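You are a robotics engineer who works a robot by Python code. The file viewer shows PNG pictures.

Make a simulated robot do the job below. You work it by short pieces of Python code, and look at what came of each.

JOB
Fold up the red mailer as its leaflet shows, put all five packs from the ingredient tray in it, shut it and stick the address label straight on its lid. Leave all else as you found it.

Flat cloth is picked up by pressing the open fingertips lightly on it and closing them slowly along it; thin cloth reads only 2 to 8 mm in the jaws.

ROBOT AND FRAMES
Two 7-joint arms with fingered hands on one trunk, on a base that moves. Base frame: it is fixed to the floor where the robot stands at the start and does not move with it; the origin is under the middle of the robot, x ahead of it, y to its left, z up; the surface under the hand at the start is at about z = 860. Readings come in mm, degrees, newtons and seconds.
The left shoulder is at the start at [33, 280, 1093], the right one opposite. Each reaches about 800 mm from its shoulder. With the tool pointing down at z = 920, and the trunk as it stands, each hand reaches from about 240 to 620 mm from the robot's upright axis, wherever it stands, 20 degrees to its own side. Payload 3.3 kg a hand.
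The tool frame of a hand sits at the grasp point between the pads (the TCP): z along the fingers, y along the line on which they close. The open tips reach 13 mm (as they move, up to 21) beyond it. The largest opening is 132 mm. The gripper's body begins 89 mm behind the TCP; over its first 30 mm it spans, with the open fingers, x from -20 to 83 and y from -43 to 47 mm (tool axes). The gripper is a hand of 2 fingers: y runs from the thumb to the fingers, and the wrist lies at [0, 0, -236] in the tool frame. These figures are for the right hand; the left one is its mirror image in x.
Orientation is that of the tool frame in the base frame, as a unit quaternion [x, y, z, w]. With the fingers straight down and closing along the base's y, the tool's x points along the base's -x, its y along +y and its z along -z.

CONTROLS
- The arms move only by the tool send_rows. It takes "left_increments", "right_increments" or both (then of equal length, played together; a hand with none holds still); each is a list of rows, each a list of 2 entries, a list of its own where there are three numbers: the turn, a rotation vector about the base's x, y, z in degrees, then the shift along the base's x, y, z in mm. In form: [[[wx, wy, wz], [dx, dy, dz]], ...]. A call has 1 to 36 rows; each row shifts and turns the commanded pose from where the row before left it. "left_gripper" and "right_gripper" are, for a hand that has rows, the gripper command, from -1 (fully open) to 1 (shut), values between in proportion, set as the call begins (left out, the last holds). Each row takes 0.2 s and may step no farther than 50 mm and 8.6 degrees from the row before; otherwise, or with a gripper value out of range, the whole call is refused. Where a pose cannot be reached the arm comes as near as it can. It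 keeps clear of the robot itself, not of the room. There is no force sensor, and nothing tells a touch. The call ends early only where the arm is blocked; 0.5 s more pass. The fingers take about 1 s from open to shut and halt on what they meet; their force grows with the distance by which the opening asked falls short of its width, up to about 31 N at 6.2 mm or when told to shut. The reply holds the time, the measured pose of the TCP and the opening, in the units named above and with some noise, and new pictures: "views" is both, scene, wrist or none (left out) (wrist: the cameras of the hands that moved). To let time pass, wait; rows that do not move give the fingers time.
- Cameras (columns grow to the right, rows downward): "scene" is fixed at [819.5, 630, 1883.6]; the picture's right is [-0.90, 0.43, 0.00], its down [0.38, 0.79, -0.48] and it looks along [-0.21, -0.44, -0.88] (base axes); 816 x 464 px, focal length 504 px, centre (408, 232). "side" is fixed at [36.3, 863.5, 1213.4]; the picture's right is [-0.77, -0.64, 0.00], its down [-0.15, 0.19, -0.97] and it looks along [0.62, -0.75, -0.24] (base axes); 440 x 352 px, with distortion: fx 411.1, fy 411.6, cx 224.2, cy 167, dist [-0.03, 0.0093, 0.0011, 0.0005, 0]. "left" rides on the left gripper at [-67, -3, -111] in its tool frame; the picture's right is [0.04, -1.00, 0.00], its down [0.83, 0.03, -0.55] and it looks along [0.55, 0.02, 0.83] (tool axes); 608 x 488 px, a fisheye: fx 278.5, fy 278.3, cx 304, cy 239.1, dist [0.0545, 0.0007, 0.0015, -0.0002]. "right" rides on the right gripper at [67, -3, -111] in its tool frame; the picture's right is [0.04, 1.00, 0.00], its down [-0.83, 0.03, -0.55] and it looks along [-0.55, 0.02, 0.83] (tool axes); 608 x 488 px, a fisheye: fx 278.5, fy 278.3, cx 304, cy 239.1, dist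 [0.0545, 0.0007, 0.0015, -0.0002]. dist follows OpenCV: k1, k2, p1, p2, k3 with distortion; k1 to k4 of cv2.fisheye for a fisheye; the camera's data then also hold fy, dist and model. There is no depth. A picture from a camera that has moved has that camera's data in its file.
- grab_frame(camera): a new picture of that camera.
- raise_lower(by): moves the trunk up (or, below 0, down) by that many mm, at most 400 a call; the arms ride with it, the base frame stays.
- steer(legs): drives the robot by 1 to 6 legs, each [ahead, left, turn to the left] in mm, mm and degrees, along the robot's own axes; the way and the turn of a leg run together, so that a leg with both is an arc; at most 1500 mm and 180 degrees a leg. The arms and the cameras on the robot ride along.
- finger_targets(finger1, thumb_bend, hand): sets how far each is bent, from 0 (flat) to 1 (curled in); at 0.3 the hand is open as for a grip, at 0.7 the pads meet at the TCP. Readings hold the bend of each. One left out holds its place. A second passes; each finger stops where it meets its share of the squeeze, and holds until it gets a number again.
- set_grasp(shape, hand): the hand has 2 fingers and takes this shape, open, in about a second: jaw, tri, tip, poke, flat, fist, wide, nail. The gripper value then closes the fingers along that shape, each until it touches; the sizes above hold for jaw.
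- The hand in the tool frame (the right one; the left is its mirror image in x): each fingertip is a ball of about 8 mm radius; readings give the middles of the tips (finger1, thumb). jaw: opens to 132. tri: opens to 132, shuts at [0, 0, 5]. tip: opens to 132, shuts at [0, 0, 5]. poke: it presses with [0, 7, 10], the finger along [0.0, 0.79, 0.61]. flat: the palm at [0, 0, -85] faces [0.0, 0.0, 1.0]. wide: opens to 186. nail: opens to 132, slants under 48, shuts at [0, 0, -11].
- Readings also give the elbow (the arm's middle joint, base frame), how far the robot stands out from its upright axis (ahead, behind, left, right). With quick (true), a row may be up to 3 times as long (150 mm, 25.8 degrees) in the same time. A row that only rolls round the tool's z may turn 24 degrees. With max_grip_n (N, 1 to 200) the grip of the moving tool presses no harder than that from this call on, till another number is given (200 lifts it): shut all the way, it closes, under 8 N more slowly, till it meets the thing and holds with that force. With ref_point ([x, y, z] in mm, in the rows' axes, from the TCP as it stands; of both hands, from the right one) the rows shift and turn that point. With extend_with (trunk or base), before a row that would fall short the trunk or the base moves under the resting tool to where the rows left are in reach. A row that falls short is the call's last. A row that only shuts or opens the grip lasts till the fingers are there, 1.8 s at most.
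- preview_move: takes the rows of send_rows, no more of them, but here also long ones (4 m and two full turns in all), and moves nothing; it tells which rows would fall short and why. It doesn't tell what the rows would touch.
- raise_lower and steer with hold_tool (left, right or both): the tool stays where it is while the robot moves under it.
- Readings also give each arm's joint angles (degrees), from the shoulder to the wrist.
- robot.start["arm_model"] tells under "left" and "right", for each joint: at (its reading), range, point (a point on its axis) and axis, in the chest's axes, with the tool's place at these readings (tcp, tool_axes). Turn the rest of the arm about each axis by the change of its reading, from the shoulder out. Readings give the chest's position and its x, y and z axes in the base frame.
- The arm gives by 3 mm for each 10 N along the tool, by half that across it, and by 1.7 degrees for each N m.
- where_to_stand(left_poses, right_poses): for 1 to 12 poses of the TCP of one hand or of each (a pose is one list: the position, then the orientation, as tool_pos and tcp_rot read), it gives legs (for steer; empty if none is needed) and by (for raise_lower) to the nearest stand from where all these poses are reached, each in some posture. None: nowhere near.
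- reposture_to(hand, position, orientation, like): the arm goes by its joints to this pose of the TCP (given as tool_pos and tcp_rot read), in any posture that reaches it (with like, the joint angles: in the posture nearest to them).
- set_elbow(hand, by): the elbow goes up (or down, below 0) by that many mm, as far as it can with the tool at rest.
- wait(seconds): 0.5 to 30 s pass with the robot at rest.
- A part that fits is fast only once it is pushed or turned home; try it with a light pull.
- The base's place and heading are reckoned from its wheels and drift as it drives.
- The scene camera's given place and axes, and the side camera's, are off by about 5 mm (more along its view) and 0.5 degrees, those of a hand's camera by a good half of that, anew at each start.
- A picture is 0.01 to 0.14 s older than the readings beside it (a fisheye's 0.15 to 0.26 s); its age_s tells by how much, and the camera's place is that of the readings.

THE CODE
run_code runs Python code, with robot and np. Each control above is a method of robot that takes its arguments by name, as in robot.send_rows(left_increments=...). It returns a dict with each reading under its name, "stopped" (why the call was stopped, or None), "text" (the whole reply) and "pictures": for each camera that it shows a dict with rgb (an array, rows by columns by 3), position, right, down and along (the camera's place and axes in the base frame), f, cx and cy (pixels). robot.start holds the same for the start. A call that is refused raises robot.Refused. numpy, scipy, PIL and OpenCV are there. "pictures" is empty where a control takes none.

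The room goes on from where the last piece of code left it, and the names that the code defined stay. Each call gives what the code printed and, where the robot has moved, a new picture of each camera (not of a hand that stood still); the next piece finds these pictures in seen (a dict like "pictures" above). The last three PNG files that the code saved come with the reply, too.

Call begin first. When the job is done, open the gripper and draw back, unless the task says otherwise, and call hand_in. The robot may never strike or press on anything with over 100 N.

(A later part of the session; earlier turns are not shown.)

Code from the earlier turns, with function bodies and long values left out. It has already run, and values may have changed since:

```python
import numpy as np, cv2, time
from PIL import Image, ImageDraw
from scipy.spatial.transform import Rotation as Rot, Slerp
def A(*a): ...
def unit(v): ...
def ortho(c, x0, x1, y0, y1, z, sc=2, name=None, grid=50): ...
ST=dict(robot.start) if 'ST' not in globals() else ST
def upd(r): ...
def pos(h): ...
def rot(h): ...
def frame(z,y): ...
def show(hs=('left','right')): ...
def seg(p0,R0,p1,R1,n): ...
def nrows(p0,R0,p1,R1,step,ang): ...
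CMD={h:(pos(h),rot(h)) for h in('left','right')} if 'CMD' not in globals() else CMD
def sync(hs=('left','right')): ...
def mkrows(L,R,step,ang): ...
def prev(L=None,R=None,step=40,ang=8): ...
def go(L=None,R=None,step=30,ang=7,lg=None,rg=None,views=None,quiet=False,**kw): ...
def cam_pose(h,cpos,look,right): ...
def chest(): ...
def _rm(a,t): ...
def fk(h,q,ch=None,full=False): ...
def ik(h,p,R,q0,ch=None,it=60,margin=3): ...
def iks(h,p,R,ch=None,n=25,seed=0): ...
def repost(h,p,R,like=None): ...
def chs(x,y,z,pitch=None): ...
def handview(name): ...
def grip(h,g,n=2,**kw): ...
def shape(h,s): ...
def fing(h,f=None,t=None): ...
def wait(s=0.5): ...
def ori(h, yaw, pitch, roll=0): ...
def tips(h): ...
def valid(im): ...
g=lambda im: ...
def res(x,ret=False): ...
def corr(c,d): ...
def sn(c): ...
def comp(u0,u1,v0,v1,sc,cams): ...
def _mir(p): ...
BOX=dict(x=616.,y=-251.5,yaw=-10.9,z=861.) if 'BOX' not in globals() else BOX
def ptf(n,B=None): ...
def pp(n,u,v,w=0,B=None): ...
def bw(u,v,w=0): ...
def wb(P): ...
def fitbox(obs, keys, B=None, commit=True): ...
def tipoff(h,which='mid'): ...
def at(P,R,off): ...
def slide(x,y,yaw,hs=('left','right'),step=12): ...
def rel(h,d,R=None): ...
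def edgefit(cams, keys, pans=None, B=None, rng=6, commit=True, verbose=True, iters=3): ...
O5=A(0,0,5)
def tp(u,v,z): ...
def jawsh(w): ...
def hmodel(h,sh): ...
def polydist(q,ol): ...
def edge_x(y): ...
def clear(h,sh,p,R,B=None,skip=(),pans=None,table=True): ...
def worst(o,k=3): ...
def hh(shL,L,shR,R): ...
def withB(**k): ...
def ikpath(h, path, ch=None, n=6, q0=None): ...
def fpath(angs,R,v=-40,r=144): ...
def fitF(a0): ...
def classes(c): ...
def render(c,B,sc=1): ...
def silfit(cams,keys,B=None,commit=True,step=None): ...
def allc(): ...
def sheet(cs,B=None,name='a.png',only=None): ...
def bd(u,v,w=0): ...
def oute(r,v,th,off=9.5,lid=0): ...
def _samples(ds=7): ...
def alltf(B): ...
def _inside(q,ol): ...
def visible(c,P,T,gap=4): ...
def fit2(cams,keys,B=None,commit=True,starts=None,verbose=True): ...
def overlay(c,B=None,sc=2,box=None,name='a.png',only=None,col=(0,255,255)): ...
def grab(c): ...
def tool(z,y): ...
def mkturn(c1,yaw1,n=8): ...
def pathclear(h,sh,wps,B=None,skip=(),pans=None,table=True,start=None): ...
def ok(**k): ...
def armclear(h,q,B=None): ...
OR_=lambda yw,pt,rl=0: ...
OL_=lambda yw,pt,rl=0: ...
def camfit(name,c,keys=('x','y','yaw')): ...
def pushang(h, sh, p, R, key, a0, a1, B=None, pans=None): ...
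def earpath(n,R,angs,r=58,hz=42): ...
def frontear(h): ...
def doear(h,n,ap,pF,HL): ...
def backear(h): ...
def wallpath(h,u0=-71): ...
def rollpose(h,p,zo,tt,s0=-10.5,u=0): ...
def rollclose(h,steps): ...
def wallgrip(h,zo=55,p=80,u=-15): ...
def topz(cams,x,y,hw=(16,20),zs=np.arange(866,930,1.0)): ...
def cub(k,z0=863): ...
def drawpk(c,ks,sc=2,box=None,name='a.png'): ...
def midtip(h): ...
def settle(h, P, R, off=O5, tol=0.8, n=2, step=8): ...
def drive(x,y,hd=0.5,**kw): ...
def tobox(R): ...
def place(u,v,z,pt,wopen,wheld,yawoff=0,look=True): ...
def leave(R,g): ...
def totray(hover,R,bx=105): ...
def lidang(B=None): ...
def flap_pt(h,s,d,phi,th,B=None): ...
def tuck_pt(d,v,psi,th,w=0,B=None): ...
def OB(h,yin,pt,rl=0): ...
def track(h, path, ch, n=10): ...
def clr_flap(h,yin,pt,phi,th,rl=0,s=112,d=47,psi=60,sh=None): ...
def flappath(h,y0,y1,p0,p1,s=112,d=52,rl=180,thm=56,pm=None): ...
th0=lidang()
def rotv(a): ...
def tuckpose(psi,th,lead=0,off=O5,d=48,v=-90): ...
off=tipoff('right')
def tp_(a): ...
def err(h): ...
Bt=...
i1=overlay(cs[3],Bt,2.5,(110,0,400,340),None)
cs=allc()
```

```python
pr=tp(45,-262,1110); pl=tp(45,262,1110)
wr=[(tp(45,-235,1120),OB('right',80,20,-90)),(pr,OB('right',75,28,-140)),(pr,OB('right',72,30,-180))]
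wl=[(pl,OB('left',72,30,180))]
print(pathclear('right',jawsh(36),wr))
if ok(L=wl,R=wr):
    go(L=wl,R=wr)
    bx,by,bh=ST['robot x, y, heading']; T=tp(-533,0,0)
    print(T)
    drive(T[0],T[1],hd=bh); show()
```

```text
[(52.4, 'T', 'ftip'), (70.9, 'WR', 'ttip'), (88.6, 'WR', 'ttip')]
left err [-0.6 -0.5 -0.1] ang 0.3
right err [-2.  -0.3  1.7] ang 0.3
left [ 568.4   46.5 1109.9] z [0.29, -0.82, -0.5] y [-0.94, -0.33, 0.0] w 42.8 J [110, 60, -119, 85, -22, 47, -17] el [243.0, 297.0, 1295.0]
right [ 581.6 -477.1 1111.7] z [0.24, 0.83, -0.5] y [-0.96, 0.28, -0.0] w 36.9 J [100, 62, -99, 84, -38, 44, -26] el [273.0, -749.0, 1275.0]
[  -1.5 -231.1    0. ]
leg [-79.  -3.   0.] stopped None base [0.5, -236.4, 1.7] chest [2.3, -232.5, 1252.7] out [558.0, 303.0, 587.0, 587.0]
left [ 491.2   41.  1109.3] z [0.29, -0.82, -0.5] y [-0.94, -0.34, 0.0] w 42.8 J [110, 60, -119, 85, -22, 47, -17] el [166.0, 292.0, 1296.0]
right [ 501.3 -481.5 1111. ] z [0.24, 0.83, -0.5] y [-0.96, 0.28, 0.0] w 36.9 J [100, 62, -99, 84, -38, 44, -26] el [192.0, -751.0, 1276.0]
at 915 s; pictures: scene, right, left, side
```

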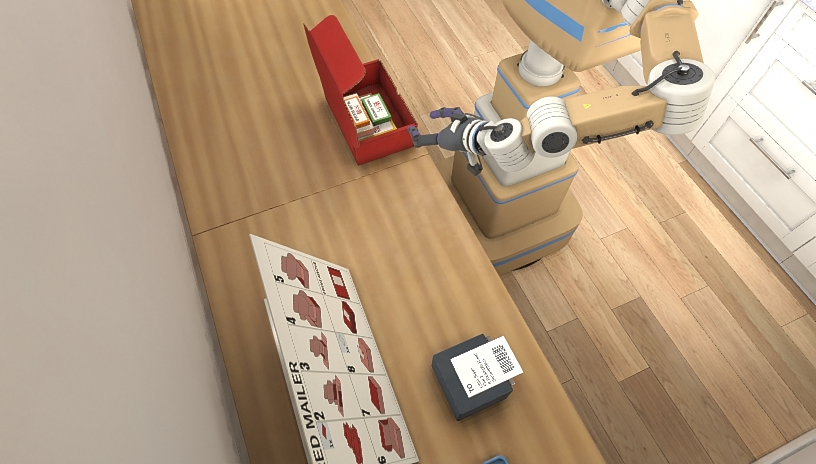

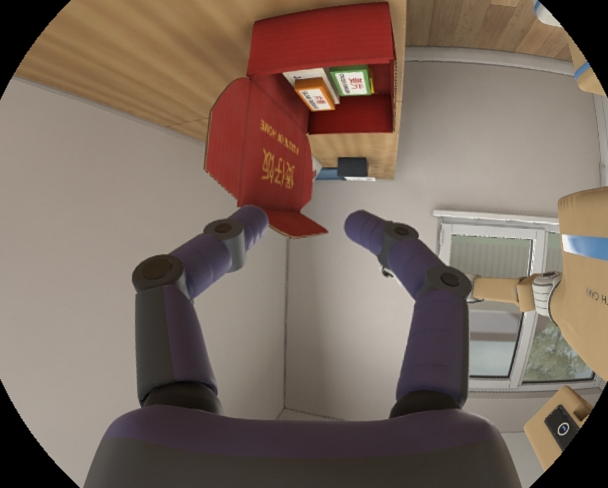

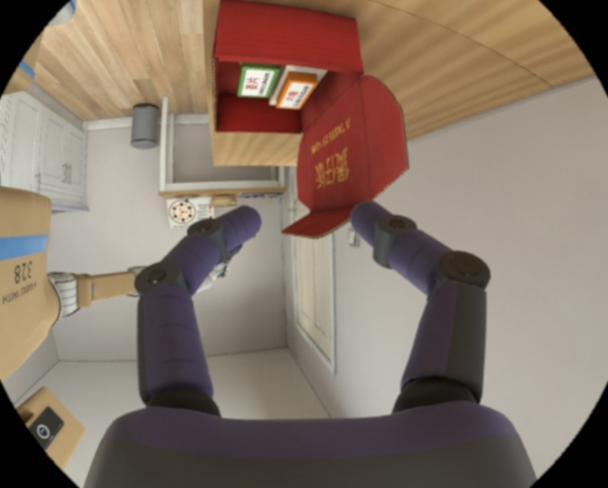

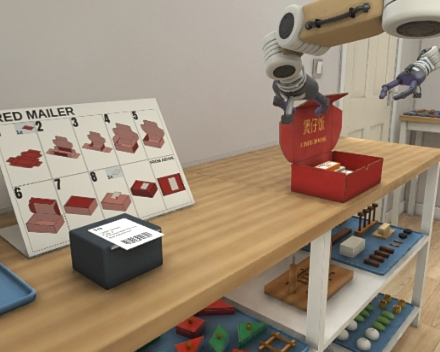

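```python
wait(0.5); cs=allc()
fit2([cs[3],cs[2]],['x','y','yaw','lid','T','WL','WR'],commit=True,starts=[{},{'x':BOX['x']+5},{'y':BOX['y']-6}])
th0=lidang(); print(th0)
FS,FD=110,51
def fpose(h,phi,th,yin,pt,off=O5,dv=0): 
    return at(flap_pt(h,FS,FD,phi,th)+bd(0,dv),OB(h,yin,pt,180),off)
def plan(h,y0=70,y1=10,p0=28,pm=28,p1=12,thm=56):
    P0=fpose(h,0,th0,y0,p0); pre=(P0[0]+bd(0,50 if h=='left' else -50),P0[1])
    P=[pre,P0]
    for t in np.linspace(0,1,6)[1:]: P.append(fpose(h,95*t,th0+8*t,y0+(y1-y0)*t,p0+(pm-p0)*t))
    for t in np.linspace(0,1,4)[1:]: P.append(fpose(h,95,th0+8+(thm-th0-8)*t,y1,pm+(p1-pm)*t))
    return P
for kw in ({},{'y0':62,'y1':14},{'p0':35,'pm':35}):
    print(kw,prev(L=plan('left',**kw),R=plan('right',**kw))[:420])
overlay(cs[3],None,2,(180,0,450,260),'a.png'); overlay(cs[2],None,2,(180,0,450,260),'b.png');
```

```text
{'x': 531.3, 'y': -216.8, 'yaw': 1.8, 'lid': 0.5, 'T': 64.8, 'WL': 1.9, 'WR': 2.6} score [1.22, 1.22, 1.22]
-2.5
{} every row is in reach
left fingertips at the last pose, as now bent (base frame): [[486.0, -138.0, 957.0], [493.0, -80.0, 958.0]]
right fingertips at the last pose, as now bent (base frame): [[494.0, -300.0, 957.0], [505.0, -353.0, 957.0]]
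{'y0': 62, 'y1': 14} every row is in reach
left fingertips at the last pose, as now bent (base frame): [[484.0, -138.0, 957.0], [496.0, -80.0, 958.0]]
right fingertips at the last pose, as now bent (base frame): [[492.0, -301.0, 957.0], [507.0, -353.0, 957.0]]
{'p0': 35, 'pm': 35} every row is in reach
left fingertips at the last pose, as now bent (base frame): [[486.0, -138.0, 957.0], [494.0, -80.0, 957.0]]
right fingertips at the last pose, as now bent (base frame): [[494.0, -301.0, 957.0], [505.0, -353.0, 957.0]]
at 915 s; pictures: scene, side, a.png, b.png
```

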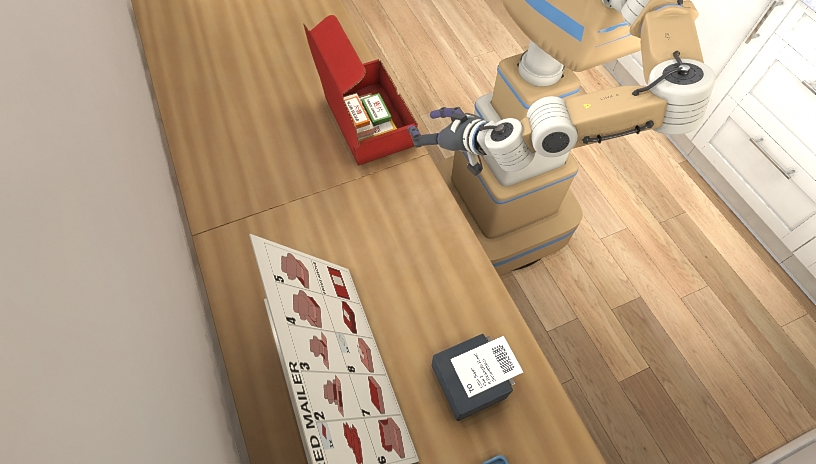

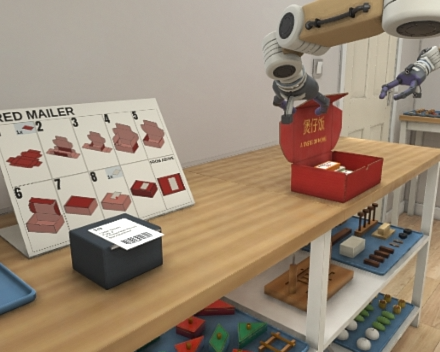

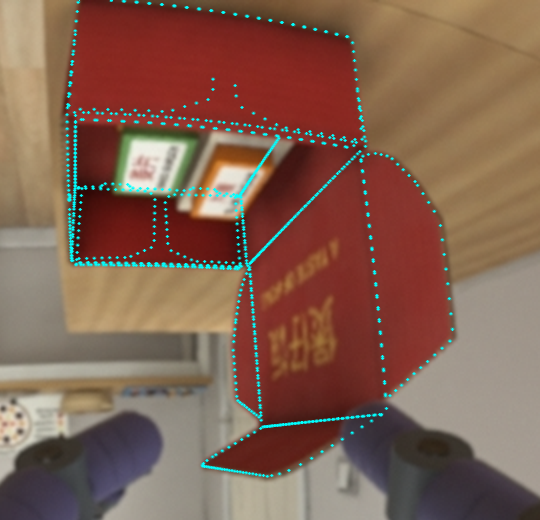

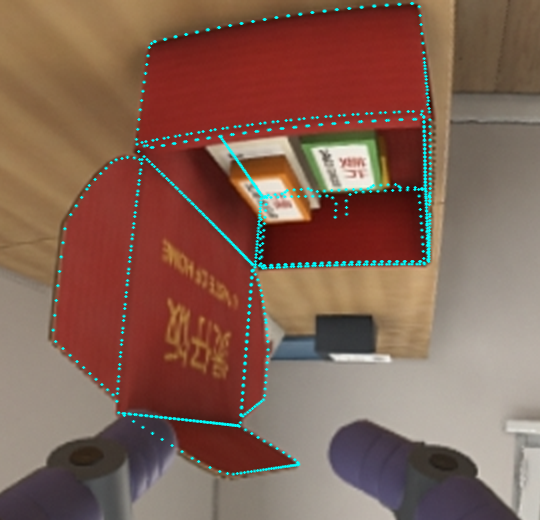

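```python
PL,PR=plan('left'),plan('right')
print(pathclear('left',jawsh(40),PL[:2]),pathclear('right',jawsh(40),PR[:2]))
go(L=PL[0],R=PR[0],step=25,lg=0.4,rg=0.4); wait(0.5); cs=allc()
for c in (cs[3],cs[2]): fit2([c],['x','y','lid'],commit=False)
go(L=PL[1],R=PR[1],step=12); wait(0.5); cs=allc()
Image.fromarray(np.hstack([overlay(c,None,2,(150,0,460,330),None) for c in (cs[3],cs[2])])).save('a.png')
```

```text
[(25.5, 'WL', 'ftip'), (15.5, 'WL', 'ftip')] [(25.0, 'WR', 'ftip'), (14.8, 'WR', 'ftip')]
left err [-2.   1.  -0.9] ang 0.5
right err [ 1.8 -1.4 -0.5] ang 0.2
left [ 609.7    5.  1048.7] z [0.32, -0.82, -0.47] y [-0.93, -0.37, 0.0] w 39.8 J [89, 31, -112, 38, -10, 61, -15] el [269.0, 182.0, 1235.0]
right [ 627.2 -433.5 1049.1] z [0.28, 0.84, -0.47] y [-0.95, 0.31, -0.0] w 39.3 J [88, 28, -106, 32, -26, 62, -28] el [300.0, -620.0, 1233.0]
{'x': 531.8, 'y': -216.1, 'lid': 0.8} score [1.3]
{'x': 532.7, 'y': -216.8, 'lid': 0.7} score [1.43]
left err [-1.8  0.1 -0.5] ang 0.5
right err [ 0.4 -1.2 -0.2] ang 0.2
left [ 611.5  -45.9 1049.1] z [0.32, -0.82, -0.47] y [-0.93, -0.37, 0.0] w 39.8 J [90, 29, -110, 46, -12, 52, -14] el [275.0, 174.0, 1242.0]
right [ 624.2 -383.3 1049.4] z [0.27, 0.84, -0.47] y [-0.95, 0.31, 0.0] w 39.3 J [88, 28, -100, 42, -28, 51, -27] el [301.0, -616.0, 1238.0]
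at 920 s; pictures: scene, right, left, side, a.png
```

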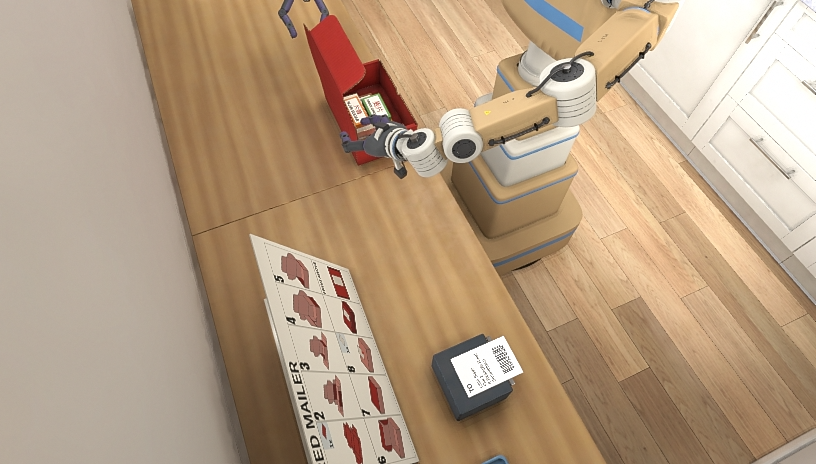

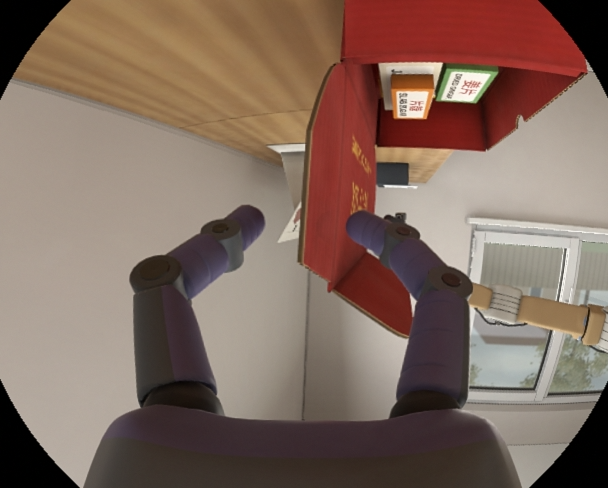

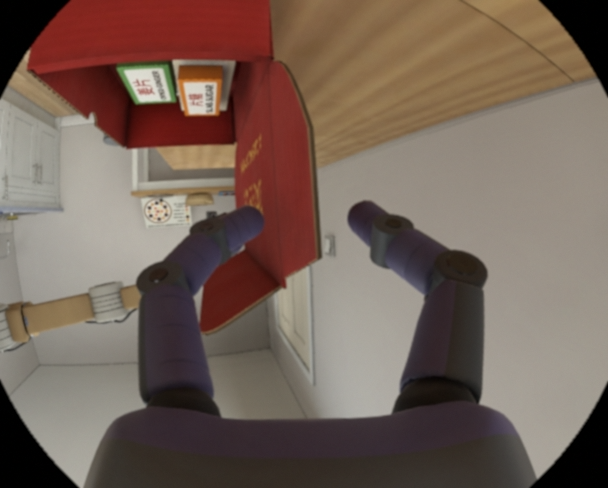

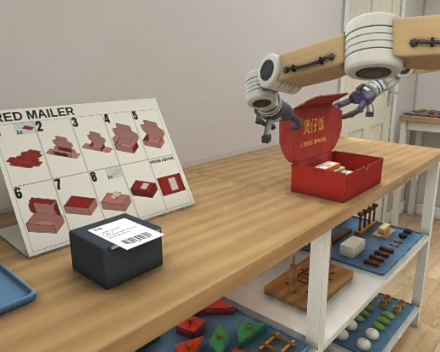

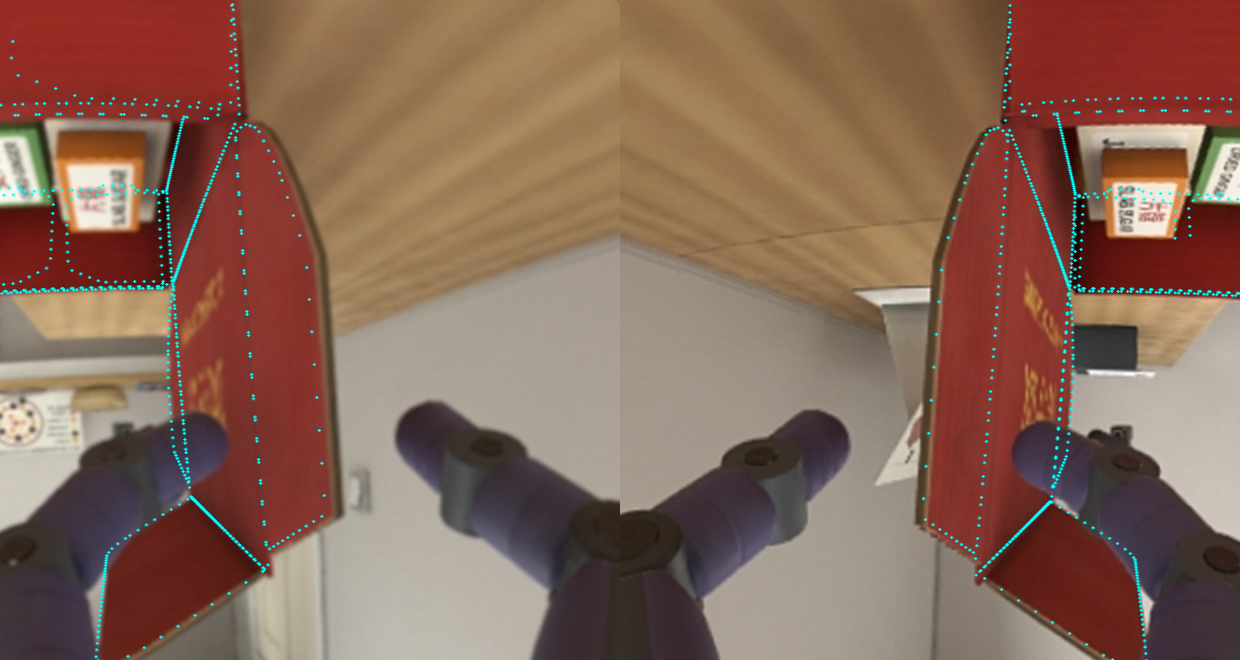

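```python
Z=[[[0,0,0],[0,0,0]]]
upd(robot.send_rows(left_increments=Z*3,right_increments=Z*3,left_gripper=1,right_gripper=1,max_grip_n=24))
OFF={h:tipoff(h) for h in('left','right')}; err('left'); err('right')
def inpanel(h,B):
    k='WL' if h=='left' else 'WR'; Rm,t=ptf(k,B); q=(midtip(h)-t)@Rm; return A(q[0]-156.5,abs(q[1])-113,q[2])
print(inpanel('left',BOX),inpanel('right',BOX))
def fold_t(h,t): return fpose(h,95*t,th0+8*t,70-60*t,28,OFF[h])
ts=[0,0.1,0.2,0.3,0.4,0.5]
go(L=[fold_t('left',t) for t in ts],R=[fold_t('right',t) for t in ts],step=6,ang=4,quiet=True); wait(0.5); err('left'); err('right')
cs=allc()
Bt=fit2([cs[3],cs[2]],['x','y','yaw','lid','WL','WR'],B=withB(WL=42,WR=42,lid=6),commit=False,starts=[{},{'WL':32,'WR':32,'lid':9}])
print(inpanel('left',Bt),inpanel('right',Bt))
Image.fromarray(np.hstack([overlay(c,Bt,2,(100,0,510,350),None) for c in (cs[3],cs[2])])).save('a.png')
```

```text
left err [-1.  -2.9 -0.8] rot [-0.4  0.1 -0.6] tips [[0.7, 8.4, 5.2], [0.1, -7.8, 3.7]] bend [0.71, 0.7]
right err [0.2 0.5 0.2] rot [-0.1  0.2  0.3] tips [[0.0, 10.7, 3.6], [0.2, -3.1, 3.8]] bend [0.69, 0.7]
[109.7  48.3  -0.1] [110.5  50.4   1.6]
left err [-2.5 -0.1 -0.3] rot [ 0.2  0.2 -0. ] tips [[0.7, 5.3, 3.8], [0.1, -7.8, 3.7]] bend [0.71, 0.7]
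right err [-1.1 -3.1  0.9] rot [-0.  -0.2 -0.3] tips [[-0.1, 10.0, 3.8], [0.2, -3.1, 3.8]] bend [0.69, 0.7]
{'x': 527.8, 'y': -219.1, 'yaw': 2.8, 'lid': 3.8, 'WL': 43.5, 'WR': 47.8} score [1.4, 1.39]
[109.5  51.   -0.5] [110.4  53.1  -0.8]
at 926 s; pictures: scene, right, left, side, a.png
```

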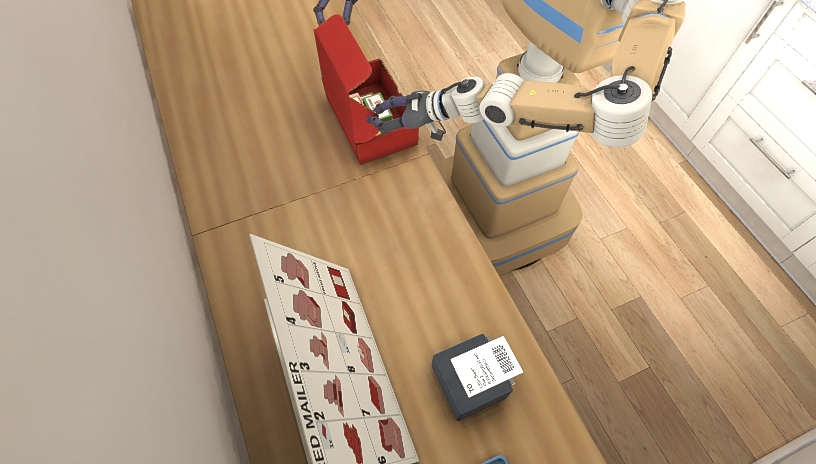

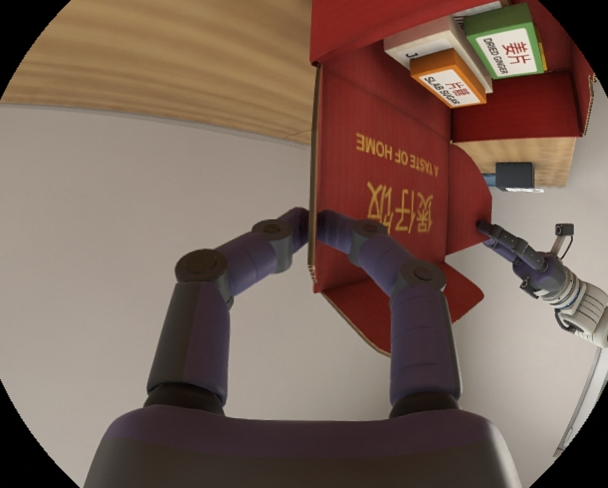

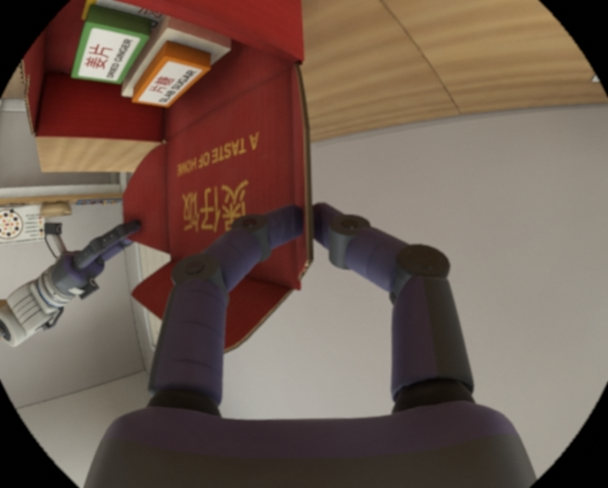

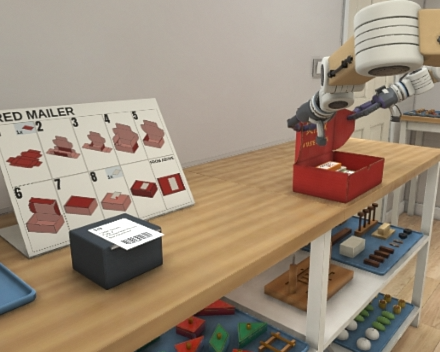

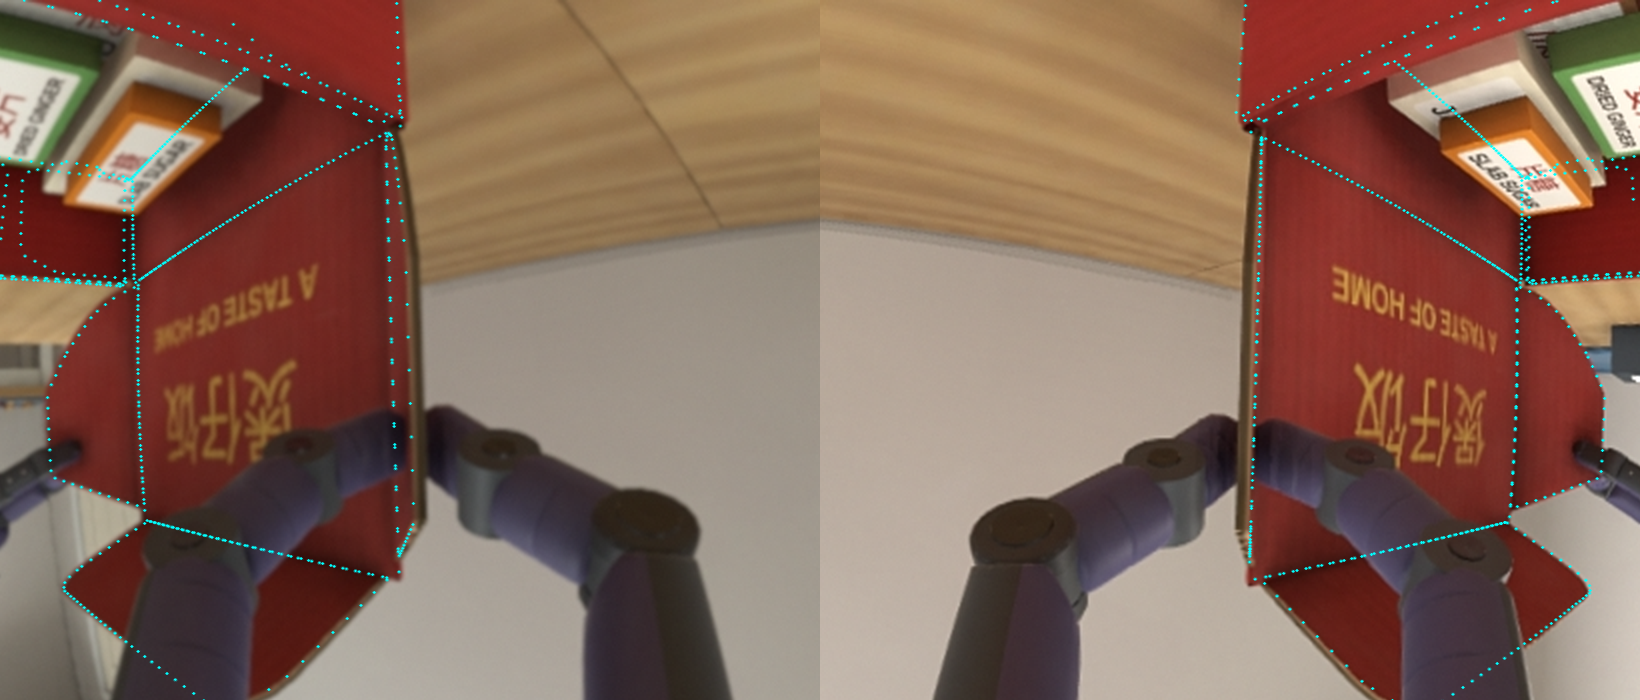

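```python
ts=[0.6,0.7,0.8,0.9,1.0]
go(L=[fold_t('left',t) for t in ts],R=[fold_t('right',t) for t in ts],step=6,ang=4,quiet=True); wait(0.5); err('left'); err('right'); show()
cs=allc()
Bt=fit2([cs[3],cs[2]],['x','y','yaw','lid','WL','WR'],B={**Bt,'WL':92,'WR':92,'lid':7},commit=False,starts=[{},{'WL':86,'WR':98},{'WL':98,'WR':86}])
print(inpanel('left',Bt),inpanel('right',Bt))
Image.fromarray(np.hstack([overlay(c,Bt,2,(100,0,510,350),None) for c in (cs[3],cs[2])])).save('a.png')
```

```text
left err [-2.5 -0.3  1.7] rot [-0.1 -0.  -0.1] tips [[0.2, 6.5, 4.6], [-0.2, -6.0, 3.9]] bend [0.71, 0.7]
right err [ 0.3 -2.4  1.4] rot [-0.  -0.5 -0.1] tips [[-0.1, 11.4, 4.9], [-0.6, -1.6, 2.7]] bend [0.69, 0.7]
left [ 544.2 -107.  1045.5] z [0.87, -0.13, -0.47] y [-0.15, -0.99, 0.0] w 1.1 J [87, 25, -92, 110, -57, -63, 55] el [282.0, 154.0, 1230.0]
right [ 555.5 -331.4 1045.2] z [0.87, 0.18, -0.46] y [-0.2, 0.98, -0.0] w 0.2 J [73, 28, -75, 110, -54, -68, 36] el [290.0, -615.0, 1171.0]
{'x': 526.8, 'y': -217.4, 'yaw': 2.3, 'lid': 5.6, 'WL': 94.1, 'WR': 96.1} score [1.52, 1.51, 1.54]
[108.7  53.8   0.5] [108.8  52.4  -2.2]
at 929 s; pictures: scene, right, left, side, a.png
```

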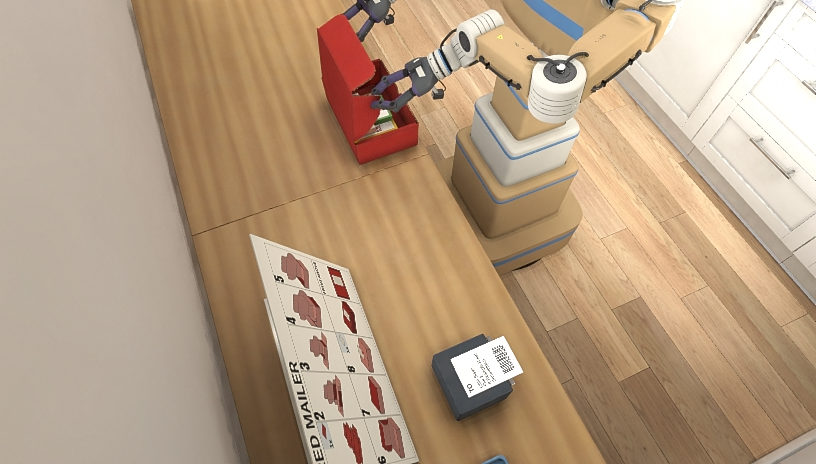

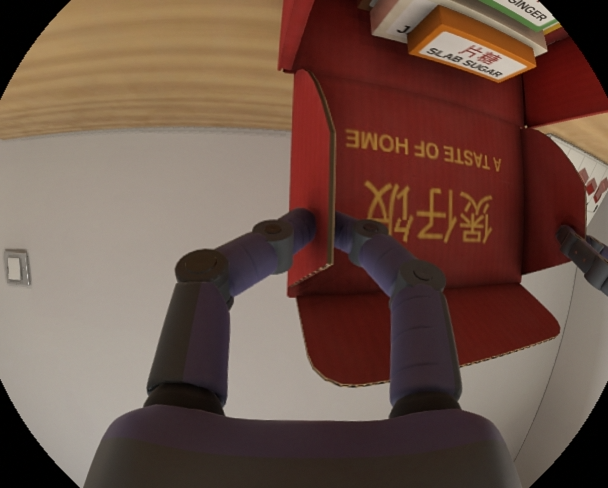

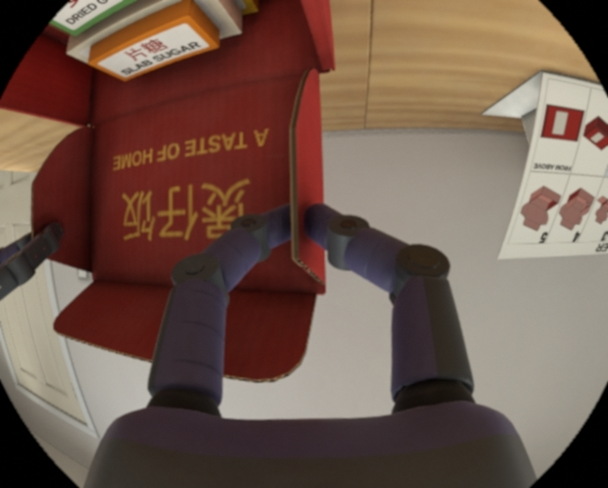

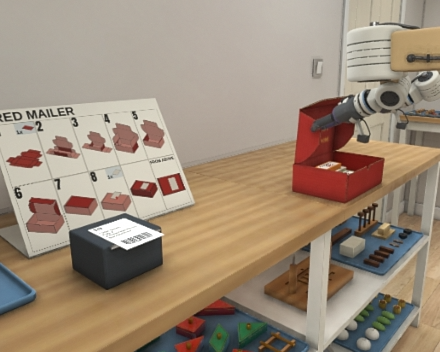

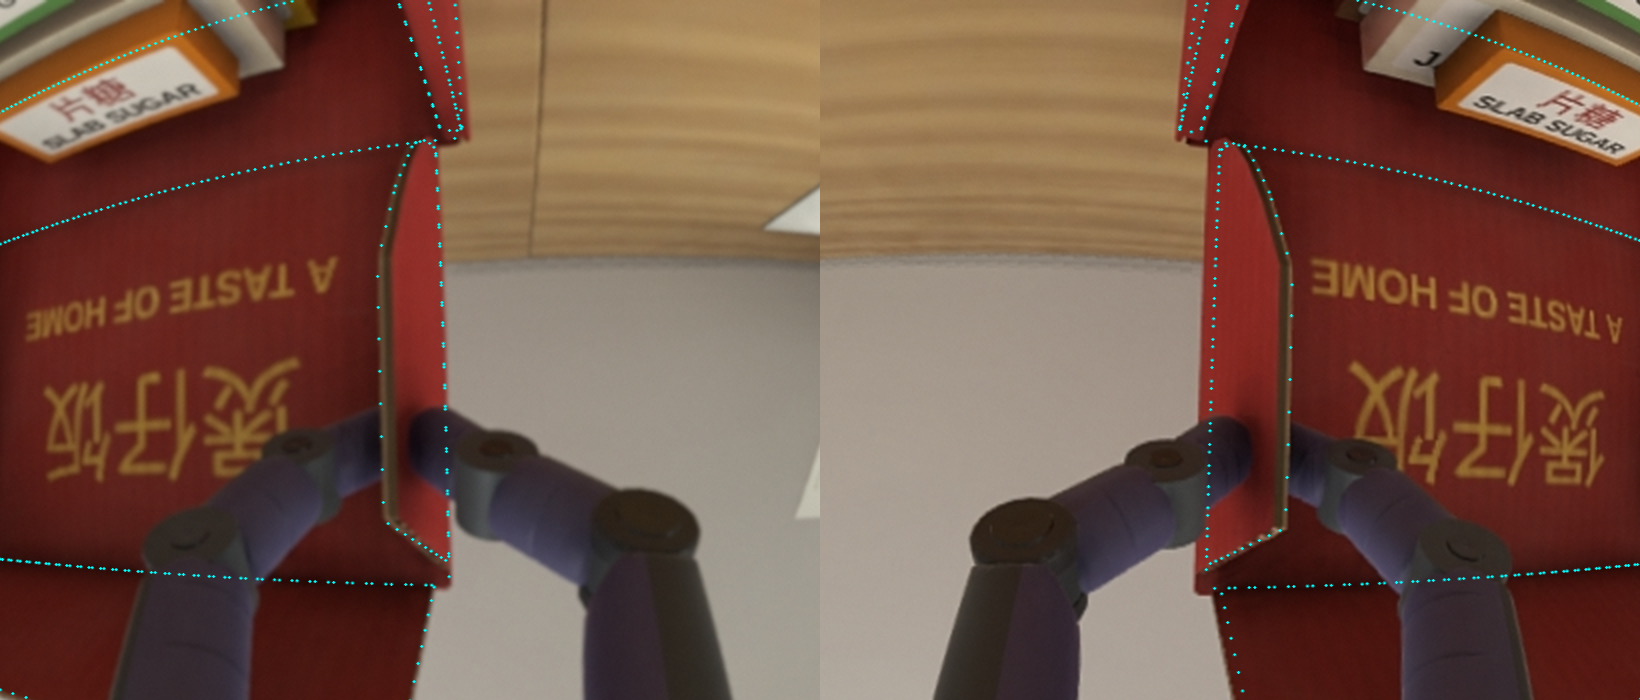

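```python
BOX.update(Bt); thA=lidang(); print(thA)
upd(robot.send_rows(left_increments=Z*2,right_increments=Z*2,left_gripper=1,right_gripper=1,max_grip_n=14)); err('left'); err('right')
ANC={h:CMD[h][0]+CMD[h][1].apply(OFF[h]) for h in OFF}; HP=pp('lid',156.5,0,0); AX=-unit(bd(0,1)); R00={h:CMD[h][1] for h in OFF}
def close_t(h,th):
    a=th-thA; Q=Rot.from_rotvec(np.radians(a)*AX)
    return at(HP+Q.apply(ANC[h]-HP),Rot.from_rotvec(np.radians(a*17/52)*AX)*R00[h],OFF[h])
def look(th,keys=('x','y','yaw','lid','WL','WR')):
    global Bt,cs
    wait(0.5); err('left'); err('right'); cs=allc()
    Bt=fit2([cs[3],cs[2]],list(keys),B={**Bt,'lid':th+90-Bt['B']},commit=False,starts=[{},{'lid':th+85-Bt['B']}])
    print(inpanel('left',Bt),inpanel('right',Bt))
    Image.fromarray(np.hstack([c['rgb'] for c in (cs[3],cs[2])])).resize((1824,732),Image.LANCZOS).save('a.png')
    Image.fromarray(np.hstack([overlay(c,Bt,2,(100,0,510,350),None) for c in (cs[3],cs[2])])).save('b.png')
ths=[8,14,20,25]
assert ok(L=[close_t('left',t) for t in ths+[35,45,55]],R=[close_t('right',t) for t in ths+[35,45,55]])
go(L=[close_t('left',t) for t in ths],R=[close_t('right',t) for t in ths],step=6,ang=4,quiet=True); look(25)
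```

```text
2.5999999999999943
left err [-2.7 -0.5  1.8] rot [-0.1 -0.  -0.1] tips [[0.2, 6.5, 4.6], [-0.2, -6.5, 2.7]] bend [0.71, 0.7]
right err [-0.  -2.1  1.5] rot [-0.  -0.5 -0.1] tips [[-0.1, 11.4, 4.9], [0.6, -3.4, 3.2]] bend [0.69, 0.7]
right err [-1.9 -1.7  3.6] ang 0.5
left err [-3.6 -0.8  0.1] rot [0.2 0.  0.1] tips [[0.2, 6.5, 4.6], [-0.3, -7.1, 3.8]] bend [0.7, 0.7]
right err [-1.9 -1.9  3.5] rot [ 0.1 -0.4 -0.2] tips [[-0.1, 11.4, 4.9], [0.6, -3.4, 3.2]] bend [0.69, 0.7]
{'x': 527.2, 'y': -216.7, 'yaw': 1.8, 'lid': 28.0, 'WL': 94.8, 'WR': 95.4} score [1.58, 1.59]
[109.   56.    0.3] [110.6  52.4  -2.6]
at 933 s; pictures: scene, right, left, side, a.png, b.png
```

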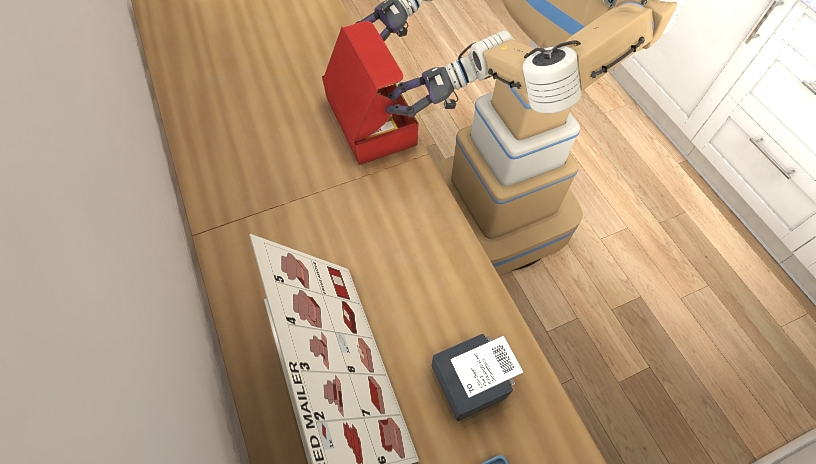

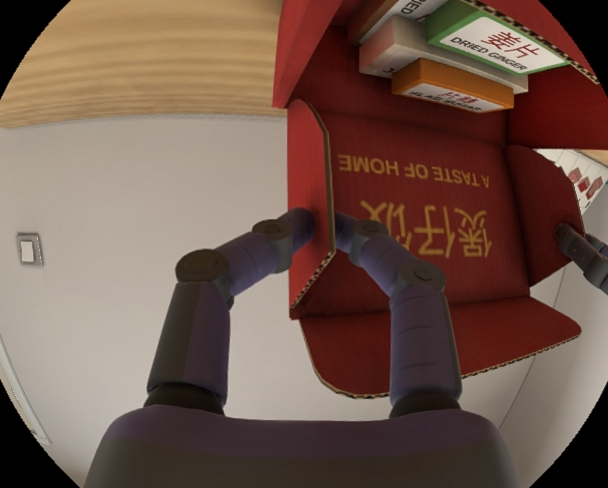

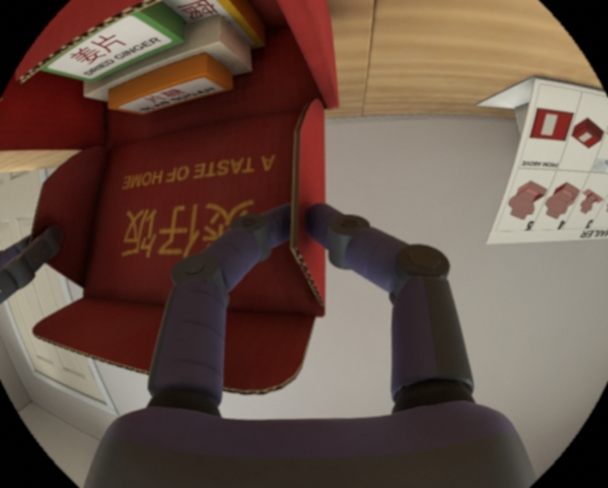

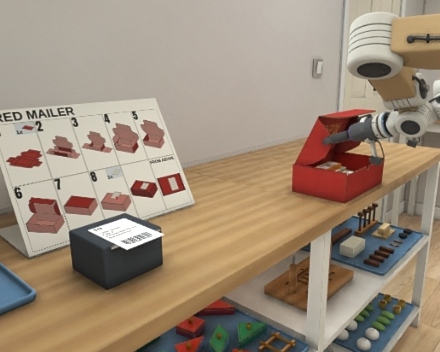

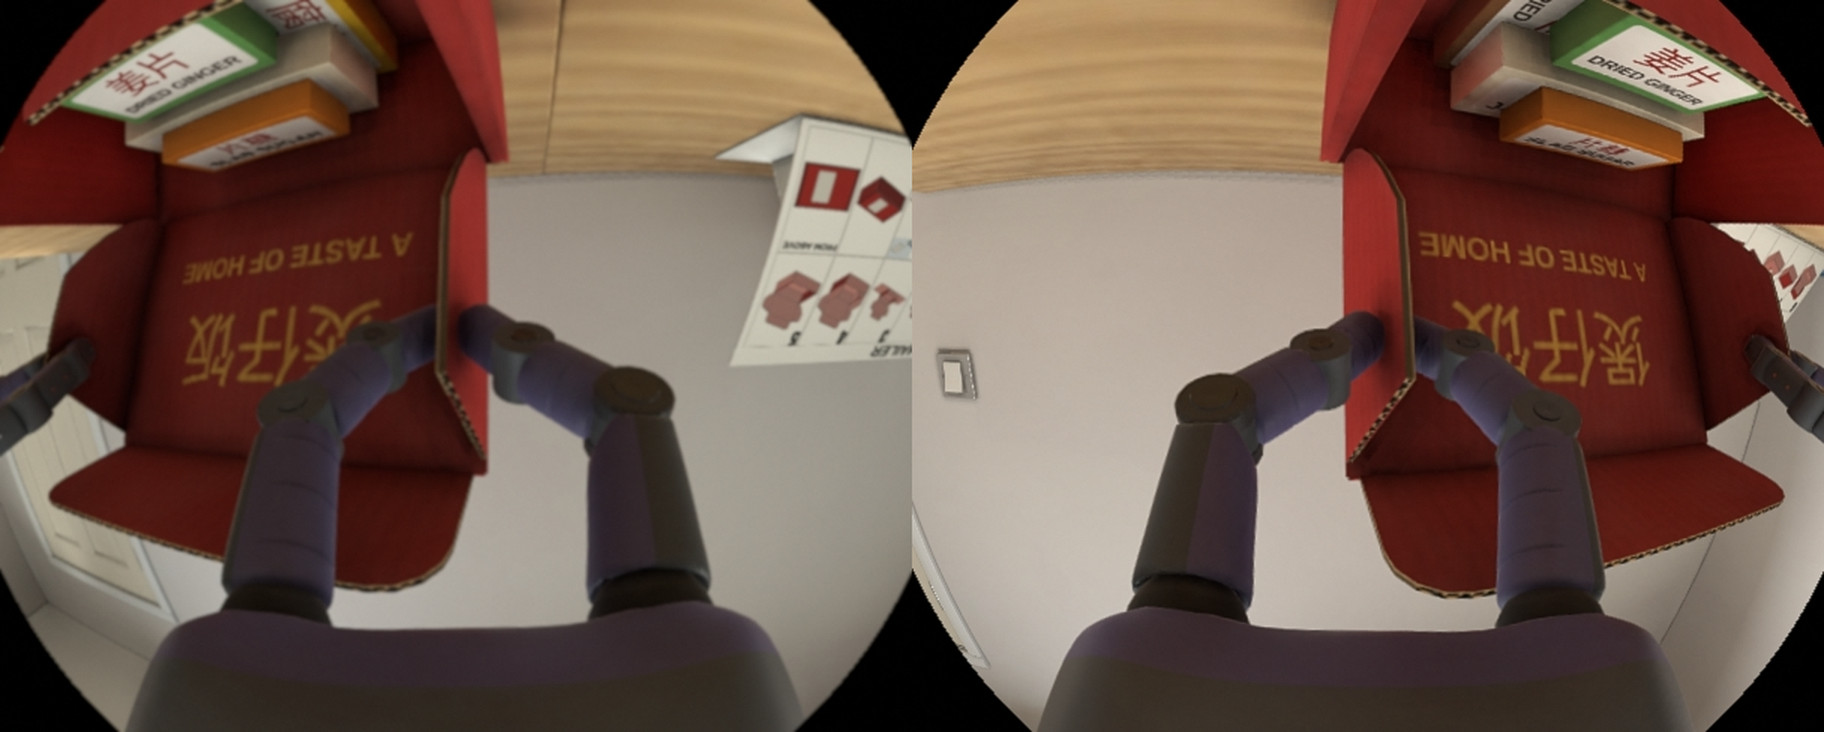

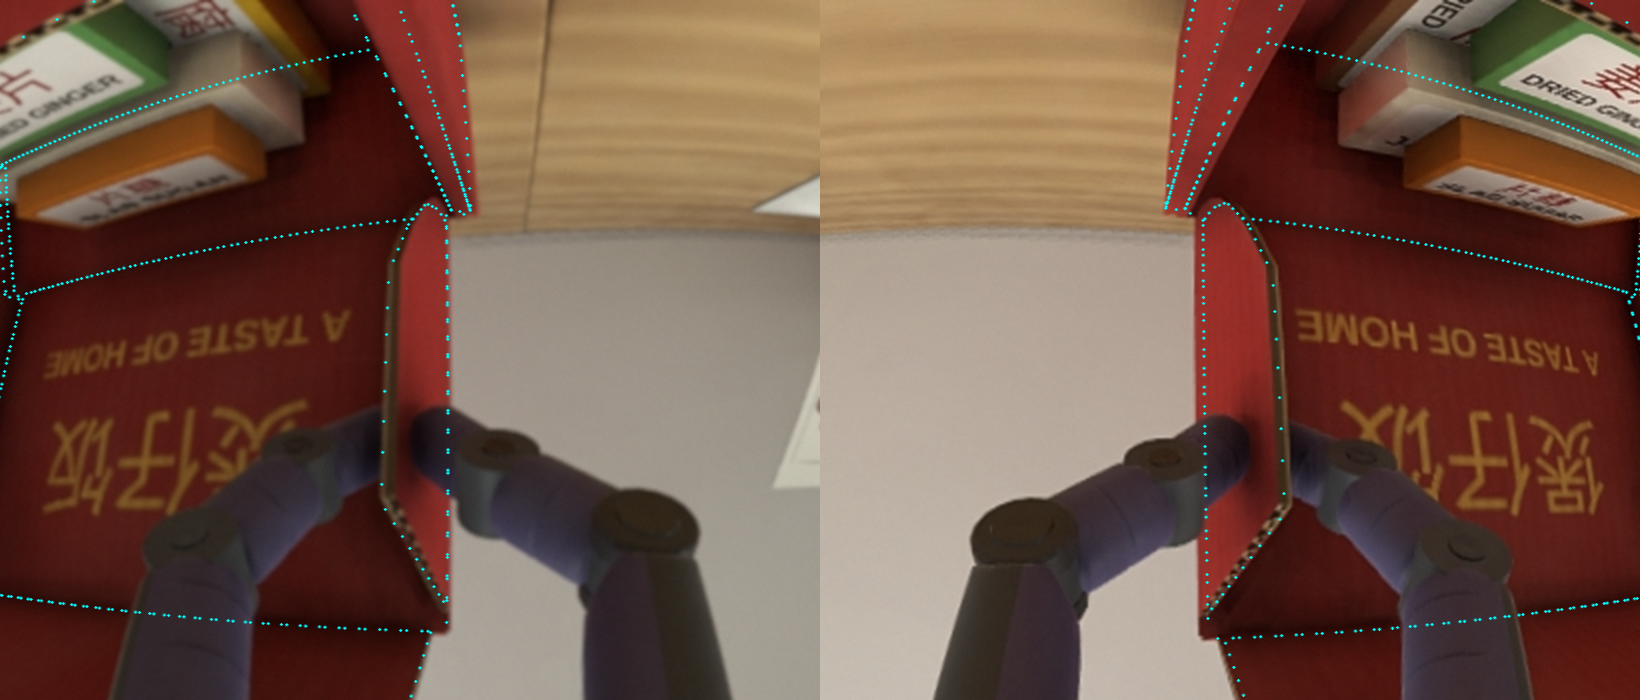

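```python
for th in (45,50,55,58):
    B={**Bt,'lid':th+90-Bt['B']}
    print(th,[worst(clear(h,jawsh(w),*close_t(h,th),B,skip=[('WL',''),('WR','')]),2) for h,w in(('left',3),('left',30))],worst(clear('right',jawsh(30),*close_t('right',th),B,skip=[('WL',''),('WR','')]),2))
ths=[30,35,40,45]
go(L=[close_t('left',t) for t in ths],R=[close_t('right',t) for t in ths],step=6,ang=4,quiet=True); look(45); show()
```

```text
45 [[(21.9, 'T', 'f1'), (30.4, 'SL', 'ttip')], [(22.3, 'T', 'f1'), (31.6, 'OL', 'ttip')]] [(22.5, 'T', 'f1'), (30.7, 'OR', 'ttip')]
50 [[(17.5, 'T', 'f1'), (20.6, 'IL', 'ttip')], [(17.8, 'T', 'f1'), (22.0, 'OL', 'ttip')]] [(18.0, 'T', 'f1'), (21.1, 'OR', 'ttip')]
55 [[(10.5, 'SL', 'ttip'), (10.6, 'IL', 'ttip')], [(12.5, 'OL', 'ttip'), (12.5, 'SL', 'ttip')]] [(11.5, 'OR', 'ttip'), (11.5, 'SR', 'ttip')]
58 [[(4.4, 'SL', 'ttip'), (4.5, 'IL', 'ttip')], [(7.0, 'OL', 'ttip'), (7.0, 'SL', 'ttip')]] [(5.9, 'OR', 'ttip'), (5.9, 'SR', 'ttip')]
right err [-2.4 -1.7  3.3] ang 0.5
left err [-3.  -1.2  0.4] rot [-0.1 -0.  -0.2] tips [[0.2, 6.5, 4.6], [-0.3, -7.1, 3.8]] bend [0.7, 0.7]
right err [-2.3 -1.8  3.5] rot [ 0.2 -0.3 -0.2] tips [[-0.1, 11.4, 4.9], [0.6, -3.4, 3.2]] bend [0.69, 0.7]
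{'x': 527.4, 'y': -217.4, 'yaw': 2.0, 'lid': 47.7, 'WL': 93.5, 'WR': 96.1} score [1.68, 1.68]
[110.   54.7   1.5] [110.7  52.5  -2.5]
left [ 487.5 -110.2  978.3] z [0.96, -0.13, -0.25] y [-0.14, -0.99, -0.04] w 0.2 J [95, 6, -140, 114, -22, -90, 68] el [300.0, 70.0, 1249.0]
right [ 497.1 -333.   980.5] z [0.95, 0.18, -0.24] y [-0.2, 0.98, -0.04] w 0.2 J [98, 4, -148, 114, -6, -90, 60] el [320.0, -510.0, 1268.0]
at 935 s; pictures: scene, right, left, side, a.png, b.png
```

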